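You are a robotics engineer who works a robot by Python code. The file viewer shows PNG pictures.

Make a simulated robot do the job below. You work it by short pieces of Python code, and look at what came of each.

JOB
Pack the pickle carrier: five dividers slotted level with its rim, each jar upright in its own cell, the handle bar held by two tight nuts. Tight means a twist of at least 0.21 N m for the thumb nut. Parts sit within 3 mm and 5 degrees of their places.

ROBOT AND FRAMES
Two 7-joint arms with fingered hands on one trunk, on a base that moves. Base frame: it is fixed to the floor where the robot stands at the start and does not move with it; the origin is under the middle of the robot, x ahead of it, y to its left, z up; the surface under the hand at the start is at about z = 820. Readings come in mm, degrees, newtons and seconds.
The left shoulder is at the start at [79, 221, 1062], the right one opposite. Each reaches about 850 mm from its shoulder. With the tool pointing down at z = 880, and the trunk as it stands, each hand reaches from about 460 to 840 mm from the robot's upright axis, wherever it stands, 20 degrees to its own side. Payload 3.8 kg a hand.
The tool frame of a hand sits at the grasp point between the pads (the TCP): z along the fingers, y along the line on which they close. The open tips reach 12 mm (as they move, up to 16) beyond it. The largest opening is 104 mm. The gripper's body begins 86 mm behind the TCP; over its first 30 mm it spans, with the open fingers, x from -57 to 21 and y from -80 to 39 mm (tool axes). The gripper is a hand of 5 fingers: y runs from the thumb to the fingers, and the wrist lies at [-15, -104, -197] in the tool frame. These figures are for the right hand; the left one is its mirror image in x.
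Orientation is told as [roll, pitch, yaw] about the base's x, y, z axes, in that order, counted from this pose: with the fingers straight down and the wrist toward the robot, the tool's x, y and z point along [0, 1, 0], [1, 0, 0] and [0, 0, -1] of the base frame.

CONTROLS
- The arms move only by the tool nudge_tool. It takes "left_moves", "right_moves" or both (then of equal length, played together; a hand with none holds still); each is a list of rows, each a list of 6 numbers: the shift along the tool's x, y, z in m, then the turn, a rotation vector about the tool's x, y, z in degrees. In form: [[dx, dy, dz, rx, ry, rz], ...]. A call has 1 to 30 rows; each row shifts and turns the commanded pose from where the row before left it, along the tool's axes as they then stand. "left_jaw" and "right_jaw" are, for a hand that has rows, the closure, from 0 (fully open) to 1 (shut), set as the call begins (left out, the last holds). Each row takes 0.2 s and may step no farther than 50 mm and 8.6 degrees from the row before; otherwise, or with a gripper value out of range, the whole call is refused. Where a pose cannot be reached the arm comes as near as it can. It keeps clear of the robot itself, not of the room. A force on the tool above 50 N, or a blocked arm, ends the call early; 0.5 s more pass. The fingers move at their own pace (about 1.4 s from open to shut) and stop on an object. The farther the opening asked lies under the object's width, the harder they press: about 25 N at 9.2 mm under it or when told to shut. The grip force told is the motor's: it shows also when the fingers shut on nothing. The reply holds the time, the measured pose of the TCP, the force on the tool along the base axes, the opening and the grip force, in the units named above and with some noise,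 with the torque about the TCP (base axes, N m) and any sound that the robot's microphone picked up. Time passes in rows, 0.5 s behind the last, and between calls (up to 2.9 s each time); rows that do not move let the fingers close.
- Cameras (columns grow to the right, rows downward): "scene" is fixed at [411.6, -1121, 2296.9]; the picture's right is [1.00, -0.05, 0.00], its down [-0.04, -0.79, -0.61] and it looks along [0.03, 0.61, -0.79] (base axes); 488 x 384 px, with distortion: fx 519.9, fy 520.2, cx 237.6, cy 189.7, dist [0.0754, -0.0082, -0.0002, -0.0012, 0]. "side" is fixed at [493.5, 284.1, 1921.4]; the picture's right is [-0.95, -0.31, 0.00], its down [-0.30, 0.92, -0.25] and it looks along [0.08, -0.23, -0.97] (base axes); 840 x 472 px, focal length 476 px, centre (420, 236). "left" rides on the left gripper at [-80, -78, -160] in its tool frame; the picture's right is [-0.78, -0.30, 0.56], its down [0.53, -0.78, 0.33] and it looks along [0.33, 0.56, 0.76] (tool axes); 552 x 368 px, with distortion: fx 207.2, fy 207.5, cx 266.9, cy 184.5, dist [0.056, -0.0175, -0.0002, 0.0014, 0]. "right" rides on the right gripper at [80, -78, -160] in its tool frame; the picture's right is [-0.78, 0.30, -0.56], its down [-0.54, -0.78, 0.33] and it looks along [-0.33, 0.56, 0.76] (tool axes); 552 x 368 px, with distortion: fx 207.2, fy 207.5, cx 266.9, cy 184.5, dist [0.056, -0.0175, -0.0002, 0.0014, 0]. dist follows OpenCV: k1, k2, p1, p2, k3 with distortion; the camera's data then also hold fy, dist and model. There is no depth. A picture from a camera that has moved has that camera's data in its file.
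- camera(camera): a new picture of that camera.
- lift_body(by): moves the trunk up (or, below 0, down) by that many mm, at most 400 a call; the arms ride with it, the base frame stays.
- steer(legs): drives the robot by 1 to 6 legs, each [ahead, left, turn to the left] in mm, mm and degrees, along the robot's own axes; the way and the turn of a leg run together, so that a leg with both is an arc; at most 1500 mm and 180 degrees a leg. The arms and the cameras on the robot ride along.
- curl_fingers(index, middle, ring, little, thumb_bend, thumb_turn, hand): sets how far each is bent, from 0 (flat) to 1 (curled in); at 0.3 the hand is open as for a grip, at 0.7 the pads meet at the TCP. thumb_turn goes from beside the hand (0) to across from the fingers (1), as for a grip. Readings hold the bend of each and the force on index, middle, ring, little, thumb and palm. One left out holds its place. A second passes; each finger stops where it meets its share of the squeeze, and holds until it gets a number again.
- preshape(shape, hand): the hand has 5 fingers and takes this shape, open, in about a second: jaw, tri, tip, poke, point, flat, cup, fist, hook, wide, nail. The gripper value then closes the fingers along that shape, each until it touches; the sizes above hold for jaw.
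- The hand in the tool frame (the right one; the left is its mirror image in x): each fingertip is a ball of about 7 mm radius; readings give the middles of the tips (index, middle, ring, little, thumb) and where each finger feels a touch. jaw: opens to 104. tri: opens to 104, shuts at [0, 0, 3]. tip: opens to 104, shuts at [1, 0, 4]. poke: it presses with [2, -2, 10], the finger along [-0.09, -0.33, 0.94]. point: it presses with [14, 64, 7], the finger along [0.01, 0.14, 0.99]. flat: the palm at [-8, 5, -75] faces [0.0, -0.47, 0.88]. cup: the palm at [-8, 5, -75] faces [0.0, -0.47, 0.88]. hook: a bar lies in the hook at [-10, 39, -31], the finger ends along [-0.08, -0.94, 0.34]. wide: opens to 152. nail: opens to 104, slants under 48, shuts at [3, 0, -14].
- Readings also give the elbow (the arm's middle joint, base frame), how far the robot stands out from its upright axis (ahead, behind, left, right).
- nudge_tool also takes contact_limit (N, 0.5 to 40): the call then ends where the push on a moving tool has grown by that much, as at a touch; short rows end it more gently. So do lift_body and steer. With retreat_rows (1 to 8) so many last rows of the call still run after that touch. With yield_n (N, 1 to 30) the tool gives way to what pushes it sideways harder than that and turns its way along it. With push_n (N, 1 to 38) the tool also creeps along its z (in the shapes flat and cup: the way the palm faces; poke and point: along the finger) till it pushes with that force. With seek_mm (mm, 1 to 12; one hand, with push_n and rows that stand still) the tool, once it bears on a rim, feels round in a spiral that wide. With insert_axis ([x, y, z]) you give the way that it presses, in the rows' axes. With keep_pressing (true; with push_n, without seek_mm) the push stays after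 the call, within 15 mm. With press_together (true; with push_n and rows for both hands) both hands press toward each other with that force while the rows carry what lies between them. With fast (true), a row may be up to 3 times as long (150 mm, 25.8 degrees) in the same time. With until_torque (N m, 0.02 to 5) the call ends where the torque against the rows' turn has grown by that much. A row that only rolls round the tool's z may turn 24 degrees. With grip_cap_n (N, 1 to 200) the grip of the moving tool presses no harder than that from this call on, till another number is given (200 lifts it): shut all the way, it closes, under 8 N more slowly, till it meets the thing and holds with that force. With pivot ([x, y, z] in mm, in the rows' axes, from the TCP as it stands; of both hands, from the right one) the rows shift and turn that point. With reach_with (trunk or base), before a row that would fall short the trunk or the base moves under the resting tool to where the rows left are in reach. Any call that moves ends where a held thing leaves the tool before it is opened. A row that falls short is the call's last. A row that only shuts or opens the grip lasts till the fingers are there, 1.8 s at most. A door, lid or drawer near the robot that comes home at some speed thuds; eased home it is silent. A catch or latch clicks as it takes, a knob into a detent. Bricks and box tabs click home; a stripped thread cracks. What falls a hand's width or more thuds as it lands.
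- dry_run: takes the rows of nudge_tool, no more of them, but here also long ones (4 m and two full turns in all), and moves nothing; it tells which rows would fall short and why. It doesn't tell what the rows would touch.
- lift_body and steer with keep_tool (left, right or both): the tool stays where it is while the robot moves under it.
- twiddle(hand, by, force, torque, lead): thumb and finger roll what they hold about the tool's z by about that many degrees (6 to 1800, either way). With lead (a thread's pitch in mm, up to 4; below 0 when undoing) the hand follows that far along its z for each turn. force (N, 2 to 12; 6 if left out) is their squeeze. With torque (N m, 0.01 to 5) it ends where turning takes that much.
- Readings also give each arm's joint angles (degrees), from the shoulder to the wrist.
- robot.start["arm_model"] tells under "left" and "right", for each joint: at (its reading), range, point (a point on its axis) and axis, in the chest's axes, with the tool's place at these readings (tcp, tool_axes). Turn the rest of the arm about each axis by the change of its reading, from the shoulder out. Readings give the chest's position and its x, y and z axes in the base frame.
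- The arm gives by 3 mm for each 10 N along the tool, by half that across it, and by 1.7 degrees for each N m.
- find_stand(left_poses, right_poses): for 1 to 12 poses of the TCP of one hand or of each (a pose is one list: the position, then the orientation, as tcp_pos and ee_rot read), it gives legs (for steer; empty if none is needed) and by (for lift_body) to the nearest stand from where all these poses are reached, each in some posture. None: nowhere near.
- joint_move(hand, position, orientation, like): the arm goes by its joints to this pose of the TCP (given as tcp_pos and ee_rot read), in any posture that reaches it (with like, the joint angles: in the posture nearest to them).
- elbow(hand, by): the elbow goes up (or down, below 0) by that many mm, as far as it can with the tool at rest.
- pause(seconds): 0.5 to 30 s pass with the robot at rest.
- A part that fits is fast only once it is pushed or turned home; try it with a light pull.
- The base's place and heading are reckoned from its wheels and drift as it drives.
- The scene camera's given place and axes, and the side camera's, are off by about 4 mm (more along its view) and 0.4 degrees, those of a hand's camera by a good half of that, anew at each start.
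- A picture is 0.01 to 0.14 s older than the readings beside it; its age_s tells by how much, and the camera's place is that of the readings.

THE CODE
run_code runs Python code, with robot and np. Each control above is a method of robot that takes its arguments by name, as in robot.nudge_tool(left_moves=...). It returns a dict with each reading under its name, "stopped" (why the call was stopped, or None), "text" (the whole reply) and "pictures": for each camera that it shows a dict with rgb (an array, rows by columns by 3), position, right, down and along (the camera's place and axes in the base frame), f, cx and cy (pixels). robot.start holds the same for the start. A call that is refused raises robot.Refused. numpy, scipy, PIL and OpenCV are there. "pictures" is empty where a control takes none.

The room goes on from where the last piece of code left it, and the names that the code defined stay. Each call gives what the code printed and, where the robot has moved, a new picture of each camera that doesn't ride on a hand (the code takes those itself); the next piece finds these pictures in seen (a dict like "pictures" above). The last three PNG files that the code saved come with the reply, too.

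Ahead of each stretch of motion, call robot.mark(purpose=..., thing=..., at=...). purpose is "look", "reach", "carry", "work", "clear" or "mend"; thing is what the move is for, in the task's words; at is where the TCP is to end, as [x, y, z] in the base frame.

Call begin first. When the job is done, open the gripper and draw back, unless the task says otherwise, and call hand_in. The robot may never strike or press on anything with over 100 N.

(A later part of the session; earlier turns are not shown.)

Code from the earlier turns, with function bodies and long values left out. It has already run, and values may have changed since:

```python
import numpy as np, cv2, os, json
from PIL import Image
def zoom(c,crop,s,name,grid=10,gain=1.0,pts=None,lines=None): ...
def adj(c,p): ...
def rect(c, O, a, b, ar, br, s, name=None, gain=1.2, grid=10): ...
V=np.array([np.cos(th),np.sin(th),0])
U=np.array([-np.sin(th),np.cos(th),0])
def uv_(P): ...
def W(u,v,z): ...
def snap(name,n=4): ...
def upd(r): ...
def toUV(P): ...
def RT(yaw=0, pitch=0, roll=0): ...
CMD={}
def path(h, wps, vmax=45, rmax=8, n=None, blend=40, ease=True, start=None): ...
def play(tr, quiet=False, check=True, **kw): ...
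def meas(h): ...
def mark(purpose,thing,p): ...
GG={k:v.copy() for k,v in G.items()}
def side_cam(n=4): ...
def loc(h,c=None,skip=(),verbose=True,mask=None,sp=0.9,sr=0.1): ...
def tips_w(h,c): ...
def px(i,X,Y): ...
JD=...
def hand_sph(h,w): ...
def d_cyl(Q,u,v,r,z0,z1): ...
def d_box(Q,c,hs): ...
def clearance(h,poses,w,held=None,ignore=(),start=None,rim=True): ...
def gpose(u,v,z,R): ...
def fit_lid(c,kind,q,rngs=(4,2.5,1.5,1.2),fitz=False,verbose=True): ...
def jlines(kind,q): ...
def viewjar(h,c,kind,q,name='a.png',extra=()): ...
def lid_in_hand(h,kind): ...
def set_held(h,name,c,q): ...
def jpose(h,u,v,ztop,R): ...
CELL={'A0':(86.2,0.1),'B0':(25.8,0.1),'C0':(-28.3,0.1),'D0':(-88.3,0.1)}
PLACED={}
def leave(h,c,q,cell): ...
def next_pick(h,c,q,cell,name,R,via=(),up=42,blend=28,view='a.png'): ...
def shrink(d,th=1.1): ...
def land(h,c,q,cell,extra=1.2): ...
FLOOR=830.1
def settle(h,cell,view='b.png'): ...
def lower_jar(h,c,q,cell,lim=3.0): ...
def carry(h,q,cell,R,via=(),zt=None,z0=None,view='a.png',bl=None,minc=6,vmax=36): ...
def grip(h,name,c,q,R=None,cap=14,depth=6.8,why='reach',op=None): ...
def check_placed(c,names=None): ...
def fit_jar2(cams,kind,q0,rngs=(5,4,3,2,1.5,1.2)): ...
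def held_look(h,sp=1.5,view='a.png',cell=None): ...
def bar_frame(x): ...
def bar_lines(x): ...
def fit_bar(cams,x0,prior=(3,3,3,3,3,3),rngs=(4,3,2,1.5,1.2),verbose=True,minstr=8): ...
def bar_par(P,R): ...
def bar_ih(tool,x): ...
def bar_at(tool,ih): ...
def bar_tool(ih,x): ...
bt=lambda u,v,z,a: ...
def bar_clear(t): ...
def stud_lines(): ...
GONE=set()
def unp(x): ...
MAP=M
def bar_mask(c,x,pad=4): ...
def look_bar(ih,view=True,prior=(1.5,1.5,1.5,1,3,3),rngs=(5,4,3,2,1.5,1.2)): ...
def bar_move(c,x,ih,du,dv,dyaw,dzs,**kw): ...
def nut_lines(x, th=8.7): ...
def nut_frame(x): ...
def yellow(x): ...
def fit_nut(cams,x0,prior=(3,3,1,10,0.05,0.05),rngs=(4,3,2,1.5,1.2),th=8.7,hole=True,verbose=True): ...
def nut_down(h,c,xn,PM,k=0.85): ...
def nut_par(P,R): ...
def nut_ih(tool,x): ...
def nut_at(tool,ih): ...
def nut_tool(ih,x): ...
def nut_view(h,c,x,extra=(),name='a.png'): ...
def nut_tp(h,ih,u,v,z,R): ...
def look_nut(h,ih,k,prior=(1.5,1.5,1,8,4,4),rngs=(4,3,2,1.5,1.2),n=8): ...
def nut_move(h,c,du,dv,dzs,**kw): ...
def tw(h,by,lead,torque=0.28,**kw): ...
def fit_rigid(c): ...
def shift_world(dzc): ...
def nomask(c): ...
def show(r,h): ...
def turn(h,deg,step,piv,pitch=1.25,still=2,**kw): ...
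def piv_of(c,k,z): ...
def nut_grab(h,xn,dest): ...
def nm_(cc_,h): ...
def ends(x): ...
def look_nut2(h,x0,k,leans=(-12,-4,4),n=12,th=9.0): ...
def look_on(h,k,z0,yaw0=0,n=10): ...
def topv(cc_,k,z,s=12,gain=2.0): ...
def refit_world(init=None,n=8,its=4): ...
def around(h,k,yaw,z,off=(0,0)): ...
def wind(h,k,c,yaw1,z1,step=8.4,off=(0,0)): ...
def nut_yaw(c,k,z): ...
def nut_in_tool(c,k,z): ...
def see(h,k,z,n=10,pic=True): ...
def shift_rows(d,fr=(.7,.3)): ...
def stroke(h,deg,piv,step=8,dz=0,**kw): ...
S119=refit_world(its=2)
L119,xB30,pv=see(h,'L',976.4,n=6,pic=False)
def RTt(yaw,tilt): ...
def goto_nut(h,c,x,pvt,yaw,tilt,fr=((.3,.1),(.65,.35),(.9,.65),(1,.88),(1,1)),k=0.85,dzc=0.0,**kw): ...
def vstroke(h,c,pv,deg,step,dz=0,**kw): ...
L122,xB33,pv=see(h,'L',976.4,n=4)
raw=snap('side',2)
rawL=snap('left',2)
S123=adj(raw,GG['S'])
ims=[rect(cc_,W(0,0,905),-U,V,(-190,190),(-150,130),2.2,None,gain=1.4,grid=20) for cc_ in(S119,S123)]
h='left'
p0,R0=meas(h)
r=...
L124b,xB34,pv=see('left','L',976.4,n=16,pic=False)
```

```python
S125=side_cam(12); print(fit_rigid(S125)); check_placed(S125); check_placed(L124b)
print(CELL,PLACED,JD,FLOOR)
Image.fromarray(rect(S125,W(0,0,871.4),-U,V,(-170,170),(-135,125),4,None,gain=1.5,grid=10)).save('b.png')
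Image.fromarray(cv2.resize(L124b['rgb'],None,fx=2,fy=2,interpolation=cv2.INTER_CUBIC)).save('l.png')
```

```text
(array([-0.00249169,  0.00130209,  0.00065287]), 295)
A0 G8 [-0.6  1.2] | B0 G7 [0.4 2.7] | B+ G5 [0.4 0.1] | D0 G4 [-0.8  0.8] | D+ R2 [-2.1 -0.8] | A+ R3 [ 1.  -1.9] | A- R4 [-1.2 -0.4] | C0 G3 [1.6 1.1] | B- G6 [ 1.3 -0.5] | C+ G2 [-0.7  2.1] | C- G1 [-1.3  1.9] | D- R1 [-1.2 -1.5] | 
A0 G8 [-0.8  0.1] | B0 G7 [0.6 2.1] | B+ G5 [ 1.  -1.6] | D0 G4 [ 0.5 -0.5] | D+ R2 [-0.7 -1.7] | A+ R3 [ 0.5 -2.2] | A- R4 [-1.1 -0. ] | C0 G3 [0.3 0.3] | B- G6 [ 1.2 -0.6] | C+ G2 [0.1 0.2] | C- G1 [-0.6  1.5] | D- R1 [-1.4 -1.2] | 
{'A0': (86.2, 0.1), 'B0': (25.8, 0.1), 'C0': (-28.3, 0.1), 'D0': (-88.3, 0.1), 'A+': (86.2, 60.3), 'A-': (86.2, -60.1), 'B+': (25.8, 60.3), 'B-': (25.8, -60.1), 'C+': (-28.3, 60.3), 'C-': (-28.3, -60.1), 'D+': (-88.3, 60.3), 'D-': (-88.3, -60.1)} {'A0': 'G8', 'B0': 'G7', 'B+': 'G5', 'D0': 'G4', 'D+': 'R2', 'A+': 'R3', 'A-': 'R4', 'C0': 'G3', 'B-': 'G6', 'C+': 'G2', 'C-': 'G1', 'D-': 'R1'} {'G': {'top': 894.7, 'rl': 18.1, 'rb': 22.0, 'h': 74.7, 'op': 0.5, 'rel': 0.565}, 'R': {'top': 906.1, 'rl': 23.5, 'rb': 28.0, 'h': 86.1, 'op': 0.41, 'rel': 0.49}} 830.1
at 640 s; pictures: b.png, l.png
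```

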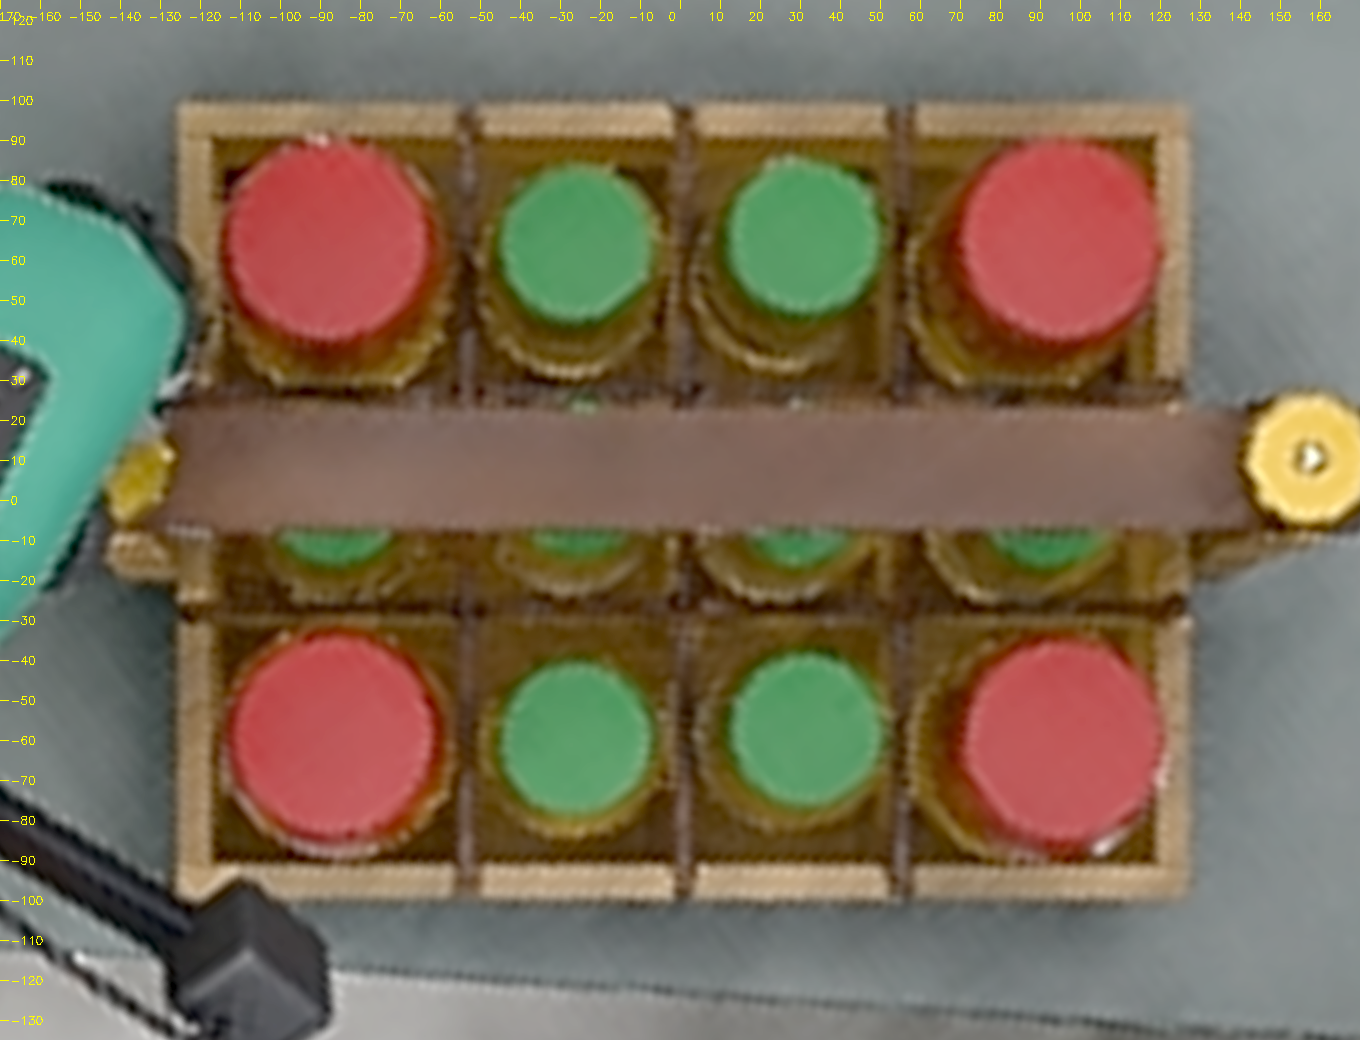

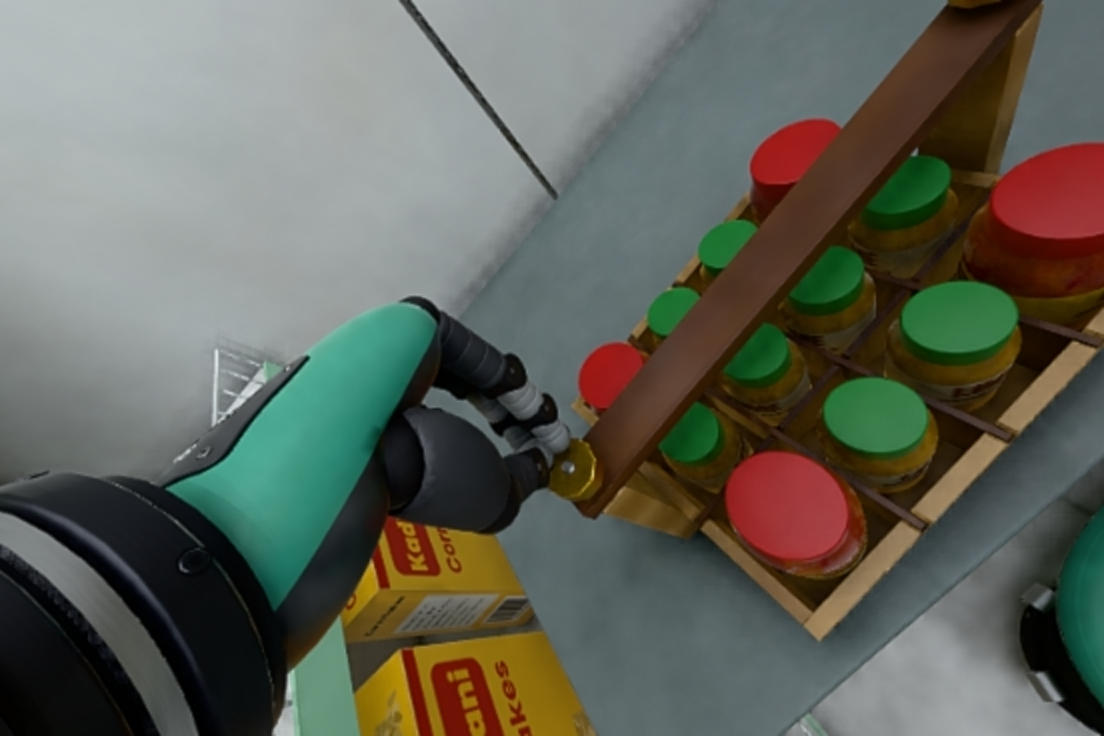

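```python
CMD['left']=list(L124b['tool']); Rr=loc('right',c=snap('right',4)); CMD['right']=list(Rr['tool'])
NC={'left':np.array([-0.6,0.2]),'right':np.array([0.5,-0.2])}
pl,Rl=CMD['left']; LP=(W(190,-50,1055),RT(-18))
tr_l=path('left',[(pl+[0,0,30],Rl),LP],vmax=25,blend=20)
pe,Re=around('right','R',2,997)
tr_r=path('right',[(pe+[0,0,8]-40*U,Re),(pe,Re)],vmax=45,blend=25)
print(len(tr_l),len(tr_r),uv_(CMD['right'][0]))
mark('reach','first thumb nut',around('right','R',2,977.9)[0])
r=upd(robot.preshape(shape='tip',hand='right'))
r=play({'left':tr_l,'right':tr_r},left_jaw=0.3,right_jaw=0.6)
R126,xA1,pv=see('right','R',977.6,n=8)
```

```text
right n 0 nz [0. 0. 0. 0. 0. 0.] true tcp [-448.8   36.  1006.5] [ 0.09 -0.01 -4.8 ] cmd [-440.   60. 1005.] [0. 0. 0.] true-cmd [ -8.8 -24.    1.5]
7 9 [-448.8   36.  1006.5]
left t 643.8 tcp [ 189.7  -72.2 1056.2] cmd [ 190.  -50. 1055.] rot [  0.1  -0.1 -14.1] F [0.2, 0.0, 0.2] M [-0.01, 0.04, -0.02] w 72.4 g 0.1 ff [0.0, 0.0, 0.0, 0.0, 0.0, 0.0] 
   q [55.0, 112.1, -50.0, 119.3, 110.3, -48.6, -11.8] elbow [ 230.1 -496.1 1276. ] stopped None
right t 643.8 tcp [-132.1    1.8  999.6] cmd [-137.1    0.   997. ] rot [0.1 0.1 5.7] F [0.8, 0.2, -0.3] M [0.03, 0.01, 0.0] w 38.9 g 0.0 ff [0.0, 0.1, 0.1, 0.1, 0.0, 0.1] 
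   q [90.9, 13.2, -87.7, 107.8, 49.7, -95.2, 92.7] elbow [-486.9  -68.2 1182.2] stopped None
   extra {"left joints allow a turn about the tool's z of": [100.0, -90.0], "right joints allow a turn about the tool's z of": [110.0, -230.0]}
right tcp [-135.4    1.8  998.9] yaw 1.9 | nut [-136.6   -0.2  977.3   25.1] yaw est 22.2 0.07 | nut top in tool [-1.1 -2.  21.6]
at 644 s; pictures: scene, side, a.png
```

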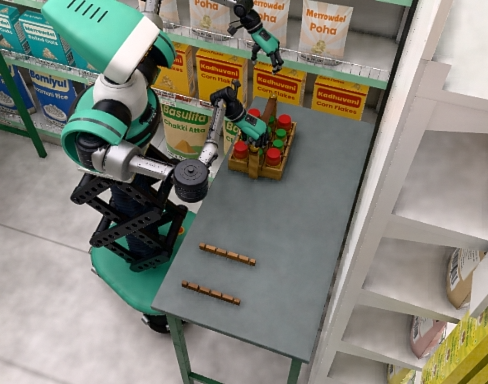

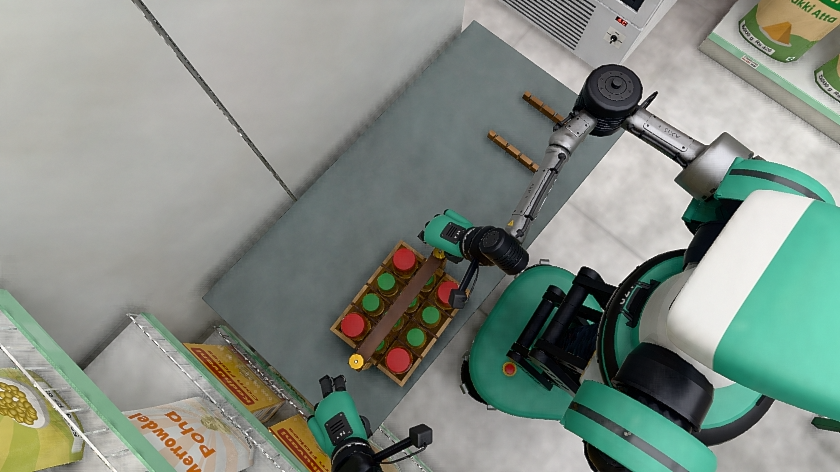

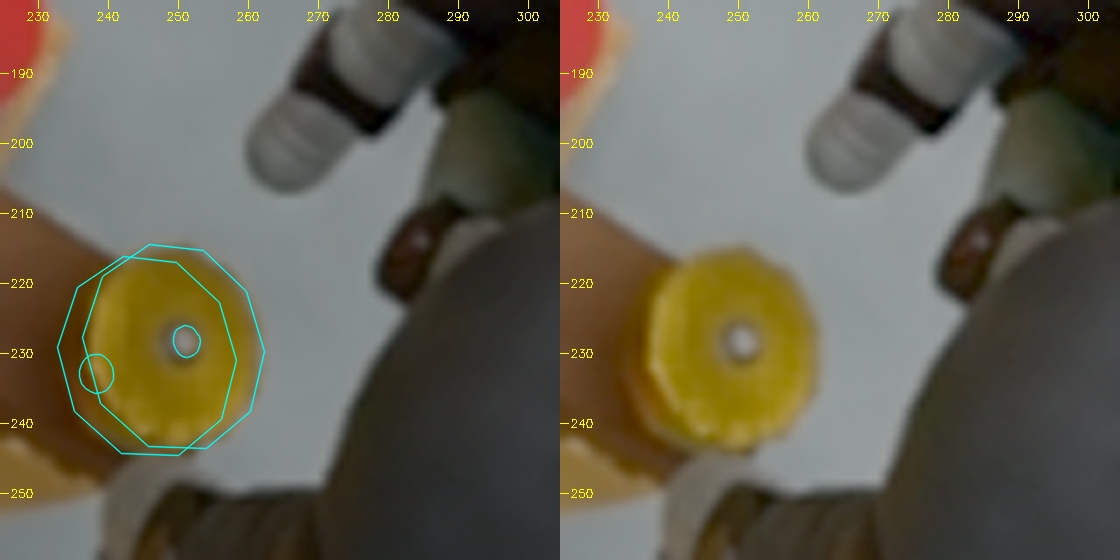

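```python
h='right'
r=goto_nut(h,R126,xA1,[0.6,-0.3,0.2],2,-2.0,dzc=0.3,right_jaw=0.64,grip_cap_n=5)
R127,xA2,pv=see(h,'R',977.4,n=8)
print(np.round(toUV(tips_w(h,R127)[[0,4]])-xA2[:3],1))
```

```text
t 645.2 rot [-0.1, -2.1, -16.8] F [-1.0, 0.4, 0.0] None M [0.0, 0.0, 0.01] w 37.6 g 0.1 ff [0.1, 0.0, 0.0, 0.0, 0.0, 0.0] 
  tips [0.4, 27.0, 3.8] [0.3, -26.3, 2.7] touch None stopped None {"right joints allow a turn about the tool's z of": [100.0, -230.0]}
right tcp [-138.1    0.1  976.6] yaw 2.0 | nut [-136.6   -0.1  977.4    2.3] yaw est 2.5 0.11 | nut top in tool [ 1.6 -0.1 -0.8]
[[ -0.2  27.3  -3.6]
 [ -2.2 -26.   -4.4]]
at 645 s; pictures: scene, side, a.png
```

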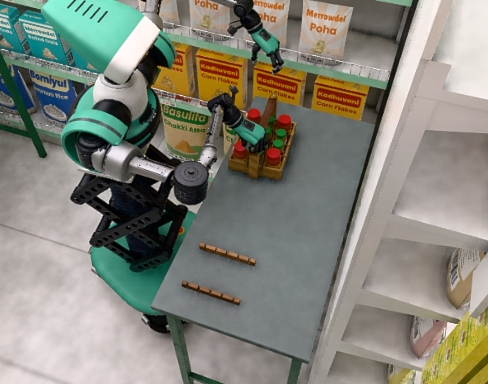

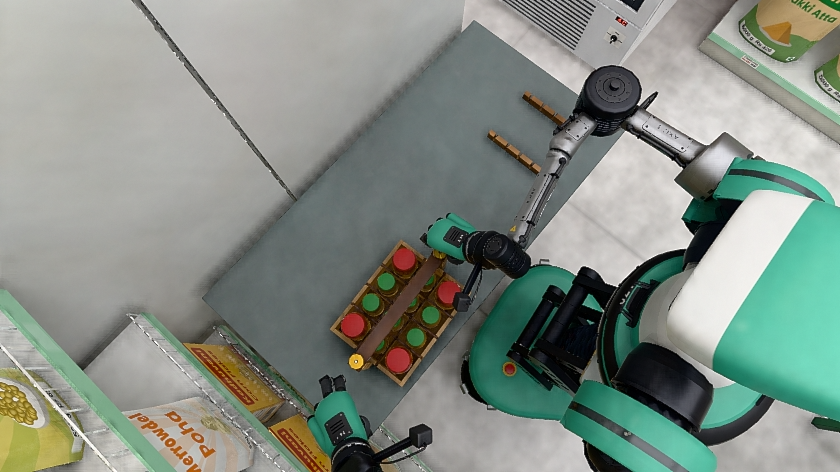

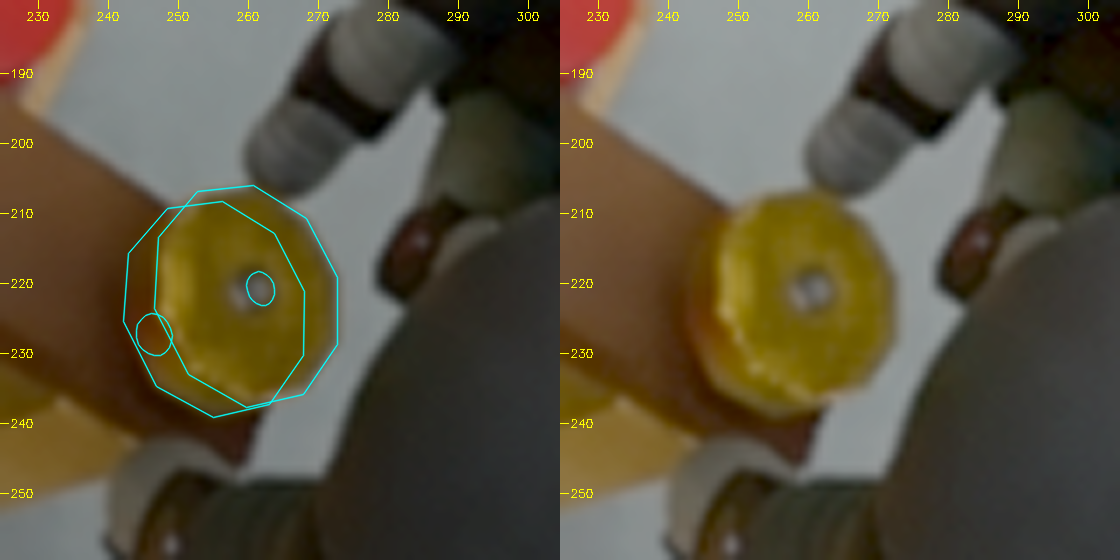

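```python
h='right'
mark('work','first thumb nut',around('right','R',2,976.6)[0])
r=upd(robot.nudge_tool(right_moves=[[0.0008,0,-0.0003,0,0,0]],right_jaw=0.68))
r=upd(robot.twiddle(hand=h,by=120,lead=0.5)); show(r,h)
R128,xA3,pv=see(h,'R',977.2,n=6)
print(np.round(toUV(tips_w(h,R128)[[0,4]])-xA3[:3],1))
```

```text
t 659.1 rot [-0.1, -2.1, -16.7] F [-0.9, 0.6, 0.1] [0.48, -0.31, 0.02] M [0.01, 0.0, 0.0] w 32.4 g 0.1 ff [0.0, 0.0, 0.0, 0.1, 0.0, 0.0] 
  tips [4.7, 22.7, 4.2] [-4.2, -23.2, 3.0] touch None stopped None {'fingers rolled': 118.0, 'strokes': 5}
right tcp [-137.4    0.   977. ] yaw 2.1 | nut [-136.5   -0.   977.1    4.2] yaw est 6.0 0.13 | nut top in tool [ 0.9 -0.  -0.1]
[[  4.7  22.7  -3.5]
 [ -5.9 -22.8  -3.9]]
at 659 s; pictures: scene, side, a.png
```

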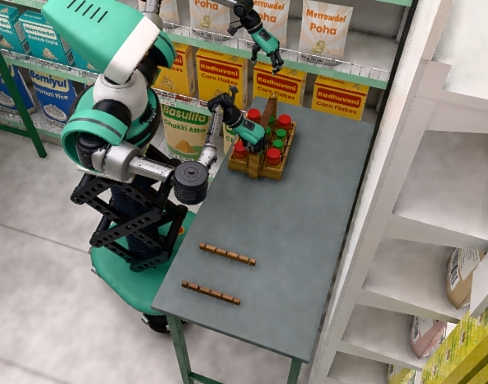

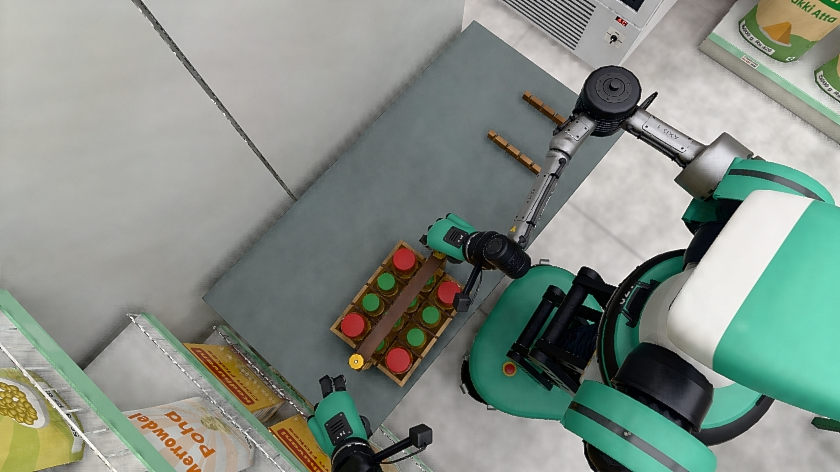

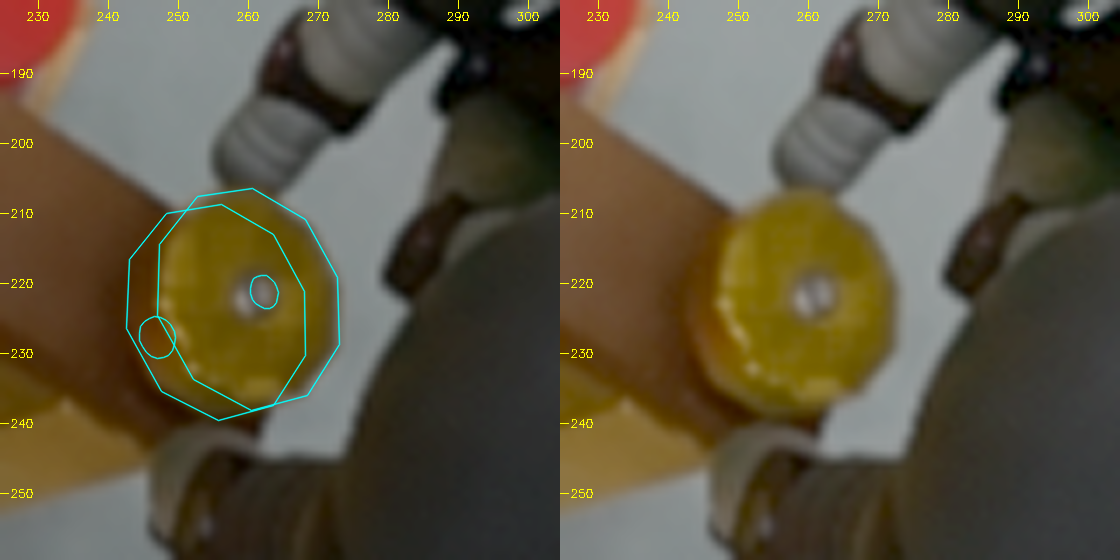

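```python
h='right'
r=upd(robot.twiddle(hand=h,by=500,lead=0.7)); show(r,h)
R129,xA4,pv=see(h,'R',976.4,n=6)
print(np.round(toUV(tips_w(h,R129)[[0,4]])-xA4[:3],1)); print(fit_rigid(side_cam(4)))
```

```text
t 681.8 rot [-0.1, -2.1, -16.7] F [-0.1, 0.1, -0.3] [-0.32, -0.12, -0.03] M [-0.02, -0.01, 0.01] w 32.4 g 0.0 ff [0.1, 0.0, 0.1, 0.1, 0.0, 0.0] 
  tips [-0.5, 22.2, 3.9] [0.7, -23.7, 3.6] touch None stopped it turns too hard, or the strokes slip, at about 0.19 N m {'fingers rolled': 359.0, 'strokes': 10}
right tcp [-137.5    0.5  977.1] yaw 2.2 | nut [-136.5    0.1  976.2    7.7] yaw est 8.4 0.19 | nut top in tool [ 1.  -0.5  0.9]
[[ -0.7  22.8  -2.2]
 [ -1.2 -23.1  -3.5]]
(array([-0.03403953, -0.00182286,  0.00028165]), 291)
at 682 s; pictures: scene, side, a.png
```

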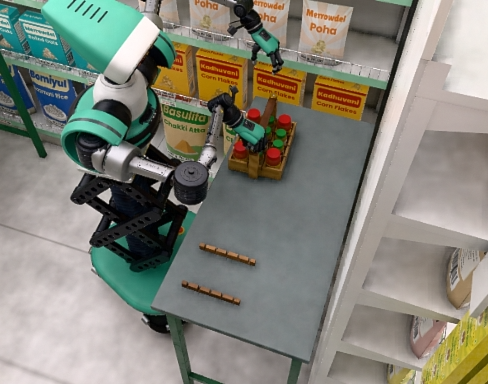

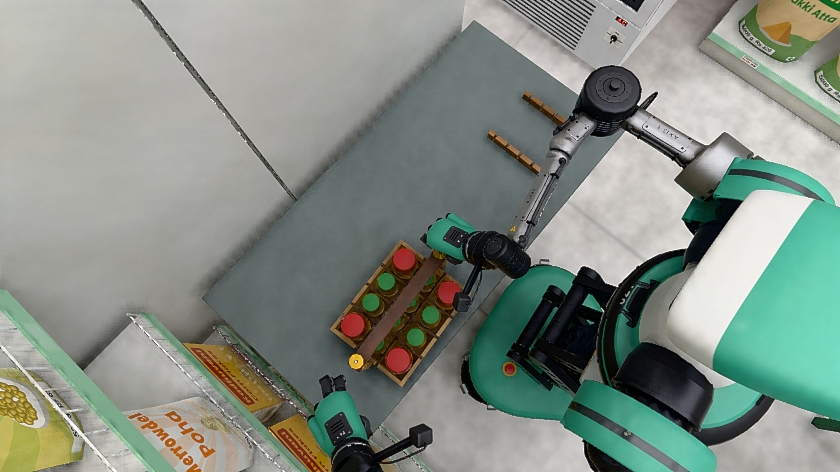

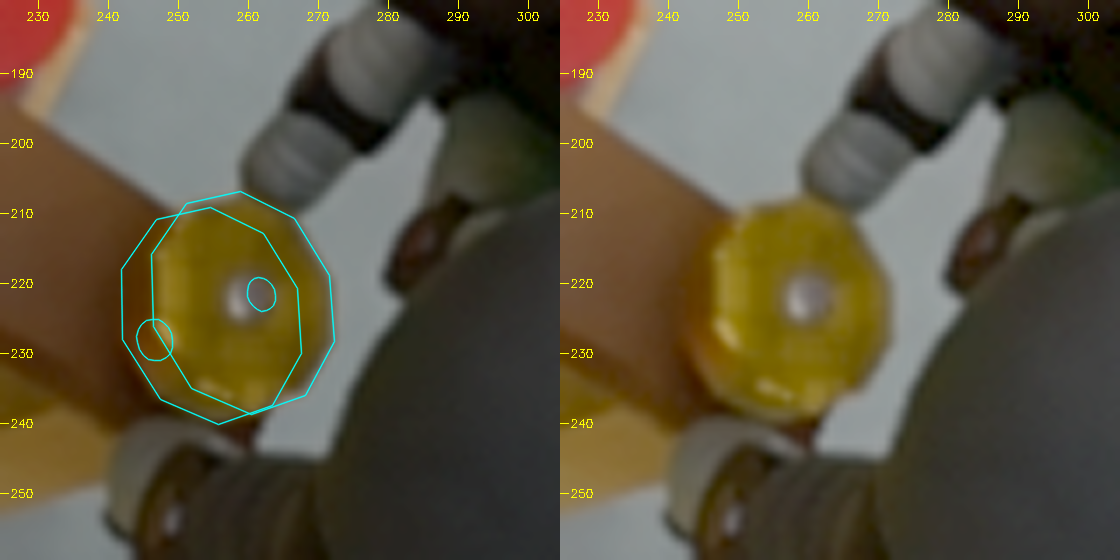

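```python
h='right'
Image.fromarray(topv(R129,'R',976.3,gain=1.7)).save('b.png')
CMD[h]=list(R129['tool']); p0,R0=CMD[h]; R1=RTt(9,-3.5)
mark('reach','first thumb nut',around('right','R',9,976.4)[0])
r=play({h:path(h,[(p0+[0,0,19],R1)],vmax=8)},quiet=True,right_jaw=0.6); show(r,h)
r=upd(robot.preshape(shape='tri',hand=h))
R130,xA5,pv=see(h,'R',976.3,n=4)
```

```text
t 682.8 rot [-0.1, -3.5, -9.7] F [-0.4, -0.1, -1.0] None M [0.0, 0.0, 0.0] w 40.7 g 0.1 ff [0.1, 0.0, 0.1, 0.0, 0.0, 0.0] 
  tips [0.1, 28.4, 4.3] [0.5, -29.1, 3.6] touch None stopped None {"right joints allow a turn about the tool's z of": [100.0, -230.0]}
right tcp [-137.1   -1.4  995.1] yaw 9.1 | nut [-136.5   -0.   975.7   12.5] yaw est 15.4 0.06 | nut top in tool [ 0.4  0.3 19.4]
at 686 s; pictures: scene, side, b.png, a.png
```

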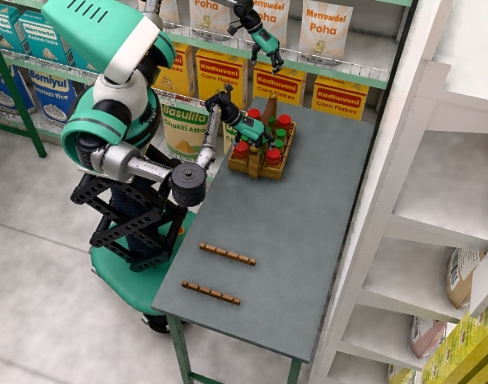

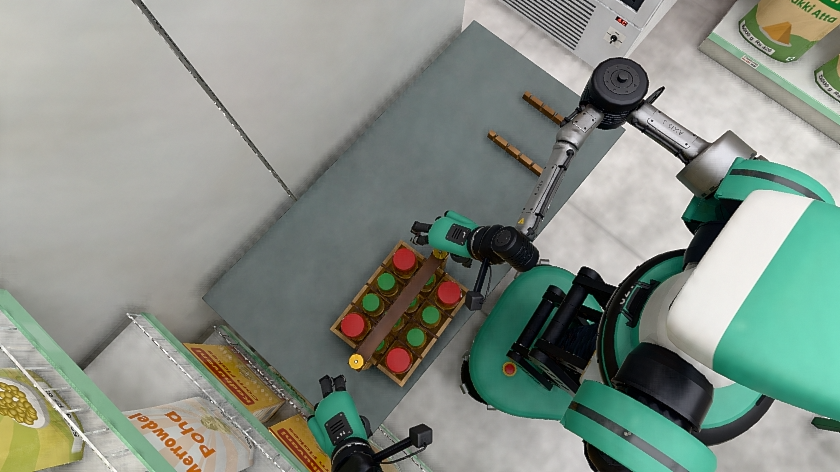

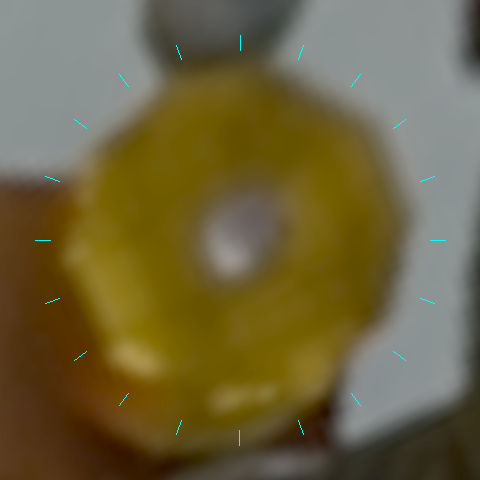

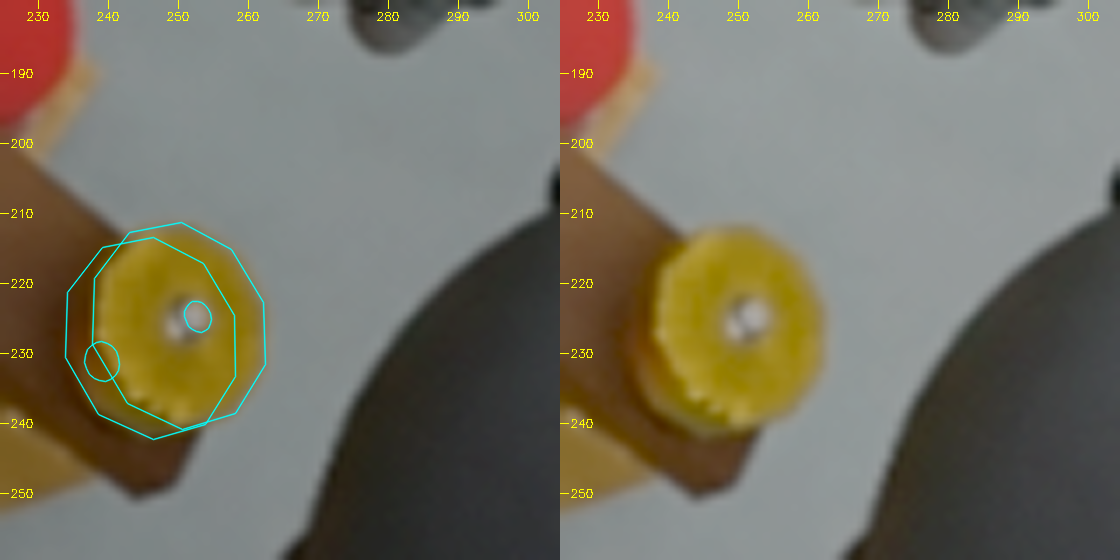

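```python
h='right'
xA5[2]=976.1
r=goto_nut(h,R130,xA5,[0.4,0.0,0.2],9,-3.5,dzc=0.8,right_jaw=0.63)
print(r['right_fingertips'])
R131,xA6,pv=see(h,'R',976.2,n=8)
print(np.round(toUV(tips_w(h,R131)[[0,1,4]])-xA6[:3],1))
```

```text
t 689.9 rot [-0.1, -3.4, -9.9] F [0.2, 0.5, 0.2] None M [0.03, 0.01, 0.02] w 39.6 g 0.0 ff [0.0, 0.0, 0.1, 0.1, 0.0, 0.0] 
  tips [9.0, 25.6, 3.9] [0.2, -26.5, 2.5] touch None stopped None {"right joints allow a turn about the tool's z of": [100.0, -230.0]}
[[9.0, 25.6, 3.9], [-8.4, 25.0, 4.5], [-24.7, -6.3, -56.3], [-36.8, -7.2, -62.7], [0.2, -26.5, 2.5]]
right tcp [-137.4    0.3  977.3] yaw 9.1 | nut [-136.5   -0.1  976.     8.4] yaw est 10.0 0.13 | nut top in tool [ 0.9 -0.3  1.3]
[[ 12.1  24.4  -1. ]
 [ -5.2  26.6  -1.7]
 [ -4.8 -25.7  -2.8]]
at 690 s; pictures: scene, side, a.png
```

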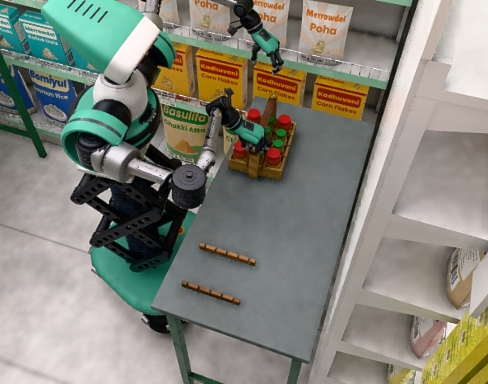

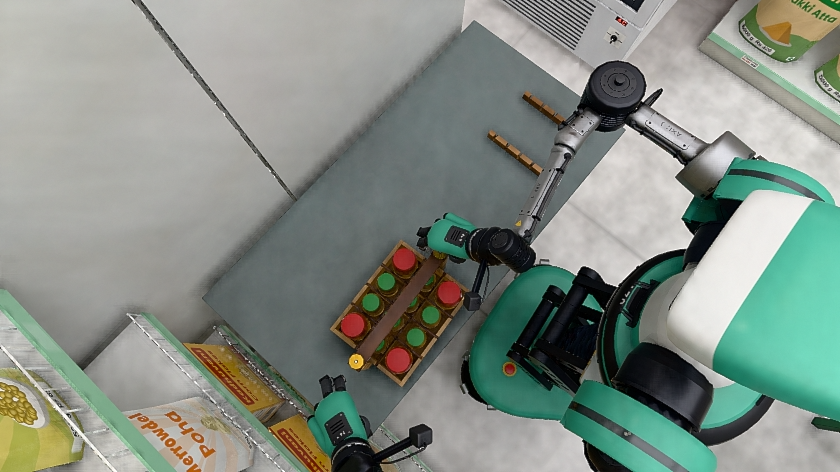

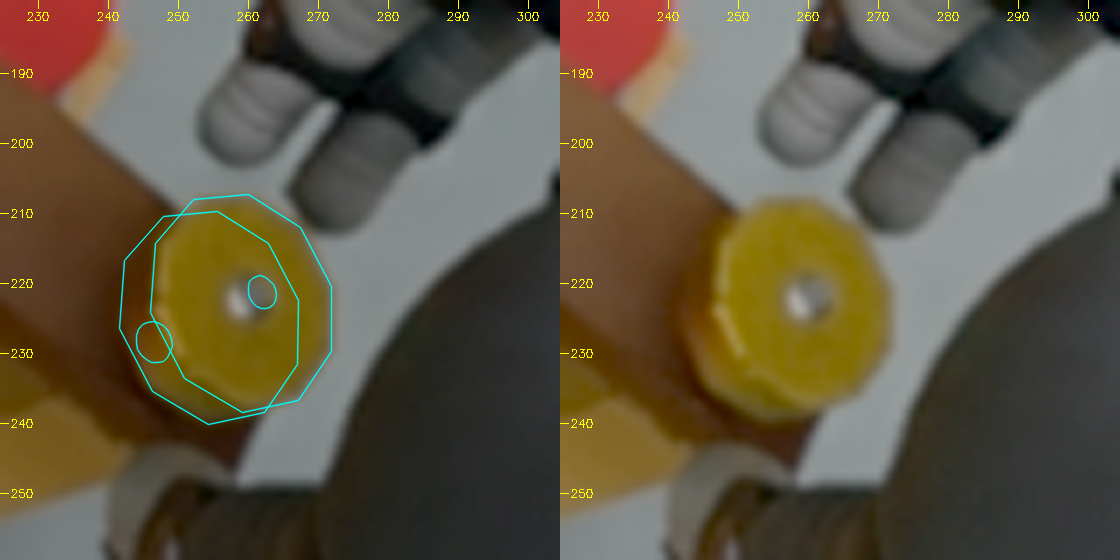

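```python
h='right'
mark('work','first thumb nut',around(h,'R',-12,976.3)[0])
r=upd(robot.nudge_tool(right_moves=shift_rows([0.3,-0.1,0.9])))
r=upd(robot.nudge_tool(right_moves=[[0,0,0,0,0,0]]*2,right_jaw=1.0,grip_cap_n=22)); show(r,h); print(r['right_fingertips'])
R132,xA7,pv=see(h,'R',976.2,n=3)
print(np.round(toUV(tips_w(h,R132)[[0,1,4]])-xA7[:3],1))
```

```text
t 692.6 rot [-0.1, -3.4, -9.9] F [-1.2, 1.1, -0.1] [-0.48, 0.61, 0.13] M [0.05, 0.03, 0.0] w 17.0 g 15.8 ff [9.9, 10.1, 0.0, 0.1, 19.1, 0.0] 
  tips [8.4, 16.0, 4.3] [0.5, -19.4, 3.5] touch [[6.3, 12.0, 3.5], [-6.7, 12.0, 4.4], None, None, [-0.2, -14.2, 3.1]] stopped None {"right joints allow a turn about the tool's z of": [100.0, -230.0]}
[[8.4, 16.0, 4.3], [-9.3, 15.8, 4.6], [-25.2, -7.1, -61.7], [-36.3, -6.4, -67.5], [0.5, -19.4, 3.5]]
right tcp [-135.8   -0.4  976.3] yaw 9.1 | nut [-136.3    0.   976.1    5.6] yaw est 6.4 0.08 | nut top in tool [-0.5  0.4  0.2]
[[ 11.3  14.3  -3.1]
 [ -6.2  16.9  -3.4]
 [ -2.1 -19.4  -4.5]]
at 693 s; pictures: scene, side, a.png
```

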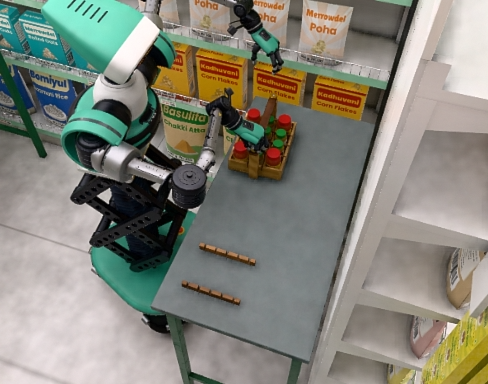

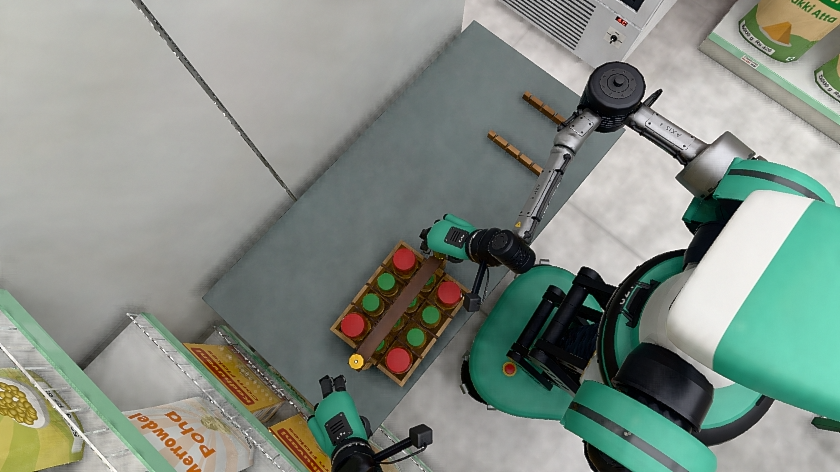

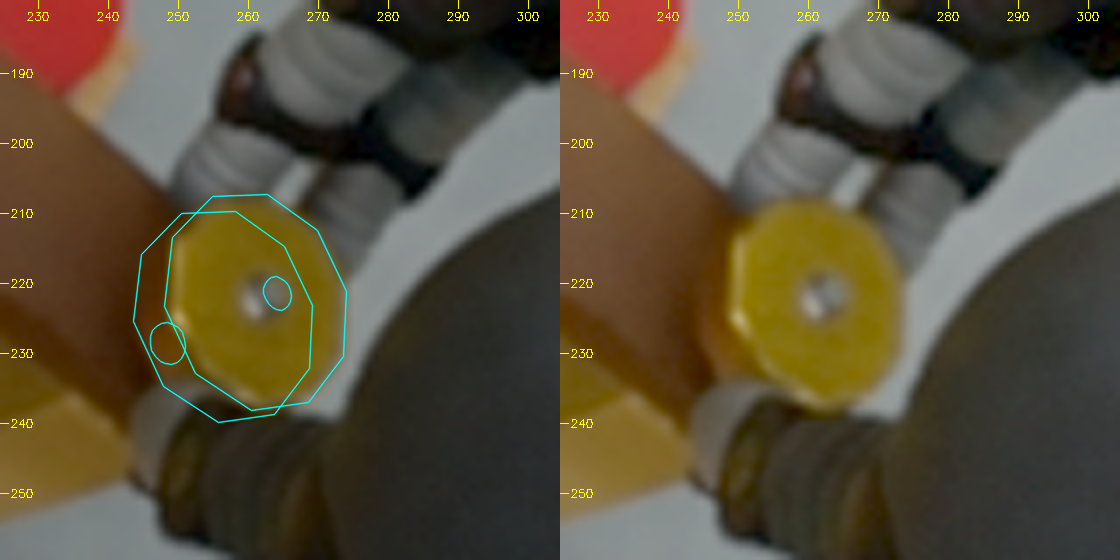

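```python
h='right'
r=vstroke(h,R132,pv,26,2,dz=0,until_torque=0.29,contact_limit=8); M=r['right_moment'][2]
if r['stopped'] is None and M<0.26 and np.linalg.norm(r['right_wrist_force'])<5:
    r=vstroke(h,R132,pv,10,2,dz=0,until_torque=max(0.06,0.29-M),contact_limit=6); M=r['right_moment'][2]
rT=r
if M>=0.26: mark('clear','first thumb nut',np.array(r['right_tcp_pos'])+[0,0,30])
r=upd(robot.nudge_tool(right_moves=[[0,0,0,0,0,0]],right_jaw=0.6)); show(r,h)
R133,xA8,pv=see(h,'R',976.2,n=8); print(fit_rigid(side_cam(4)))
Image.fromarray(np.hstack([topv(cc_,'R',976.2,gain=1.7) for cc_ in(R131,R133)])).save('b.png')
```

```text
t 695.8 rot [0.1, -3.5, -27.7] F [-0.2, 1.4, -0.5] None M [-0.04, 0.01, 0.23] w 16.4 g 22.2 ff [16.4, 13.5, 0.1, 0.0, 21.3, 0.1] 
  tips [8.9, 15.0, 4.2] [-1.0, -18.1, 3.7] touch [[5.9, 12.8, 3.9], [-9.2, 14.3, 7.0], None, None, [1.2, -13.7, 3.5]] stopped stopped in row 10 (right hand): the torque grew by the amount asked; the commanded pose is now the measured one {"right joints allow a turn about the tool's z of": [80.0, -250.0], 'stopped in row 10 (right hand)': 'the torque grew by the amount asked; the commanded pose is now the measured one'}
[[8.9, 15.0, 4.2], [-8.9, 16.6, 3.5]]
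t 697.4 rot [0.2, -3.6, -28.2] F [-0.2, -1.0, -0.3] [-0.02, 0.76, 0.1] M [0.0, 0.02, 0.03] w 42.5 g 0.1 ff [0.0, 0.0, 0.0, 0.0, 0.0, 0.1] 
  tips [7.9, 28.4, 3.2] [0.0, -29.1, 3.0] touch None stopped None {"right joints allow a turn about the tool's z of": [80.0, -250.0]}
right tcp [-135.5    0.3  975.8] yaw -9.4 | nut [-136.6   -0.2  976.     3.9] yaw est 7.0 0.2 | nut top in tool [-1.1 -0.3 -0.2]
(array([ 0.00493644, -0.05088273, -0.03648211]), 289)
at 697 s; pictures: scene, side, a.png, b.png
```

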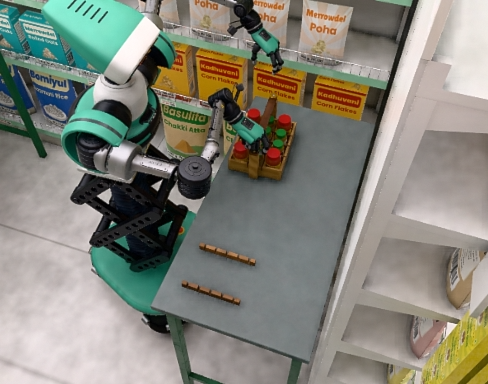

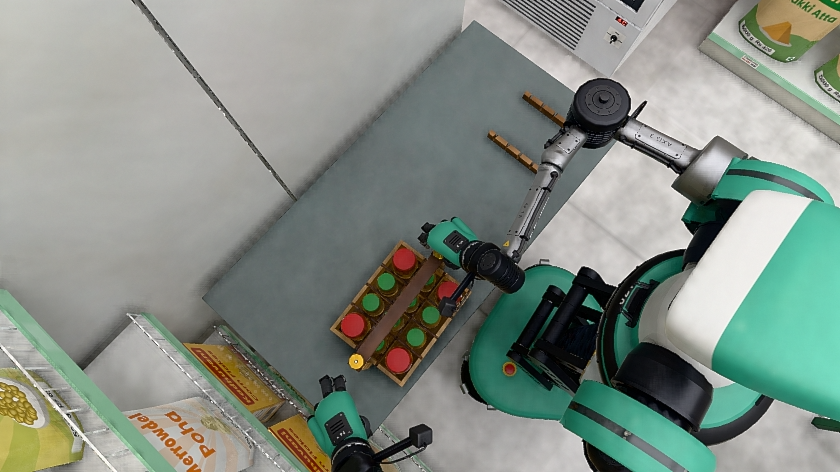

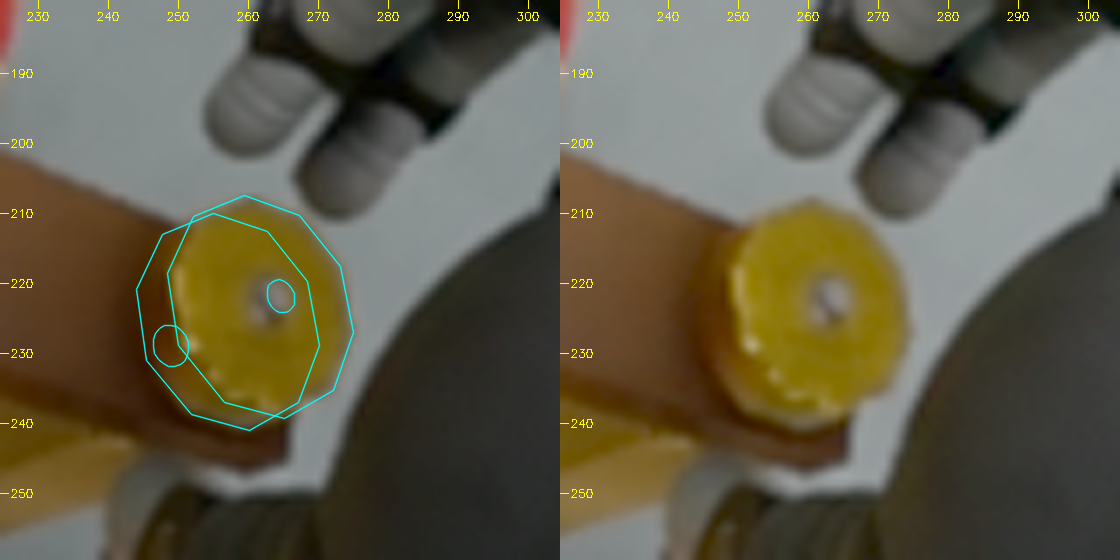

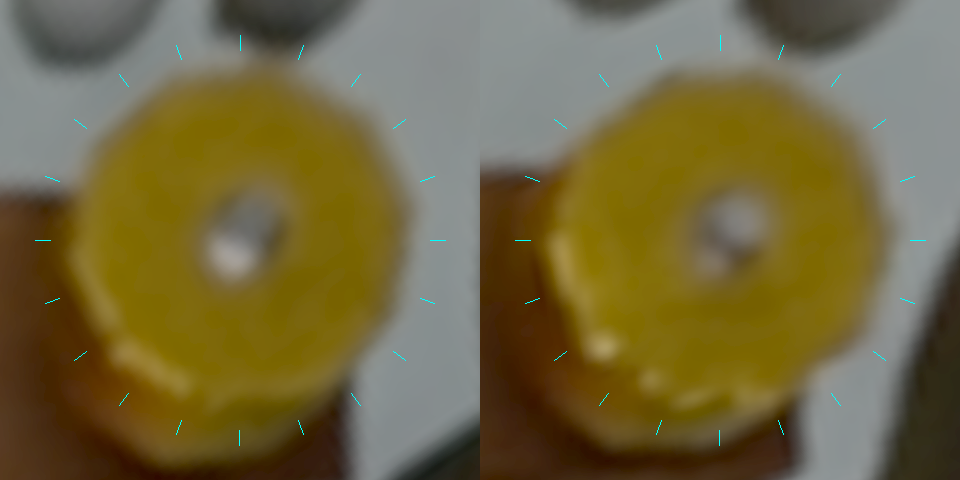

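```python
h='right'
mark('work','first thumb nut',around(h,'R',-8,976.8)[0])
xA8[2]=976.1
r=goto_nut(h,R133,xA8,[0.0,0.0,0.5],13,-4.5,fr=((.3,.5),(.62,1),(.9,1),(1,1)),right_jaw=0.65)
print(r['right_fingertips'])
R134,xA9,pv=see(h,'R',976.2,n=8)
print(np.round(toUV(tips_w(h,R134)[[0,1,4]])-xA9[:3],1))
```

```text
t 698.8 rot [0.0, -4.6, -5.7] F [-0.6, -0.2, 0.4] None M [-0.01, 0.0, 0.0] w 36.4 g 0.0 ff [0.1, 0.0, 0.1, 0.0, 0.1, 0.0] 
  tips [7.9, 25.0, 4.8] [-0.3, -25.2, 2.8] touch None stopped None {"right joints allow a turn about the tool's z of": [100.0, -230.0]}
[[7.9, 25.0, 4.8], [-9.2, 24.8, 4.3], [-25.6, -7.3, -56.2], [-36.9, -8.0, -61.6], [-0.3, -25.2, 2.8]]
right tcp [-136.7   -1.2  977.5] yaw 12.9 | nut [-136.5   -0.2  976.1   23.6] yaw est 23.3 0.16 | nut top in tool [-0.   0.9  1.5]
[[ 13.2  21.9  -1.3]
 [ -3.6  25.5  -0.8]
 [ -6.1 -25.2  -3.4]]
at 699 s; pictures: scene, side, a.png
```

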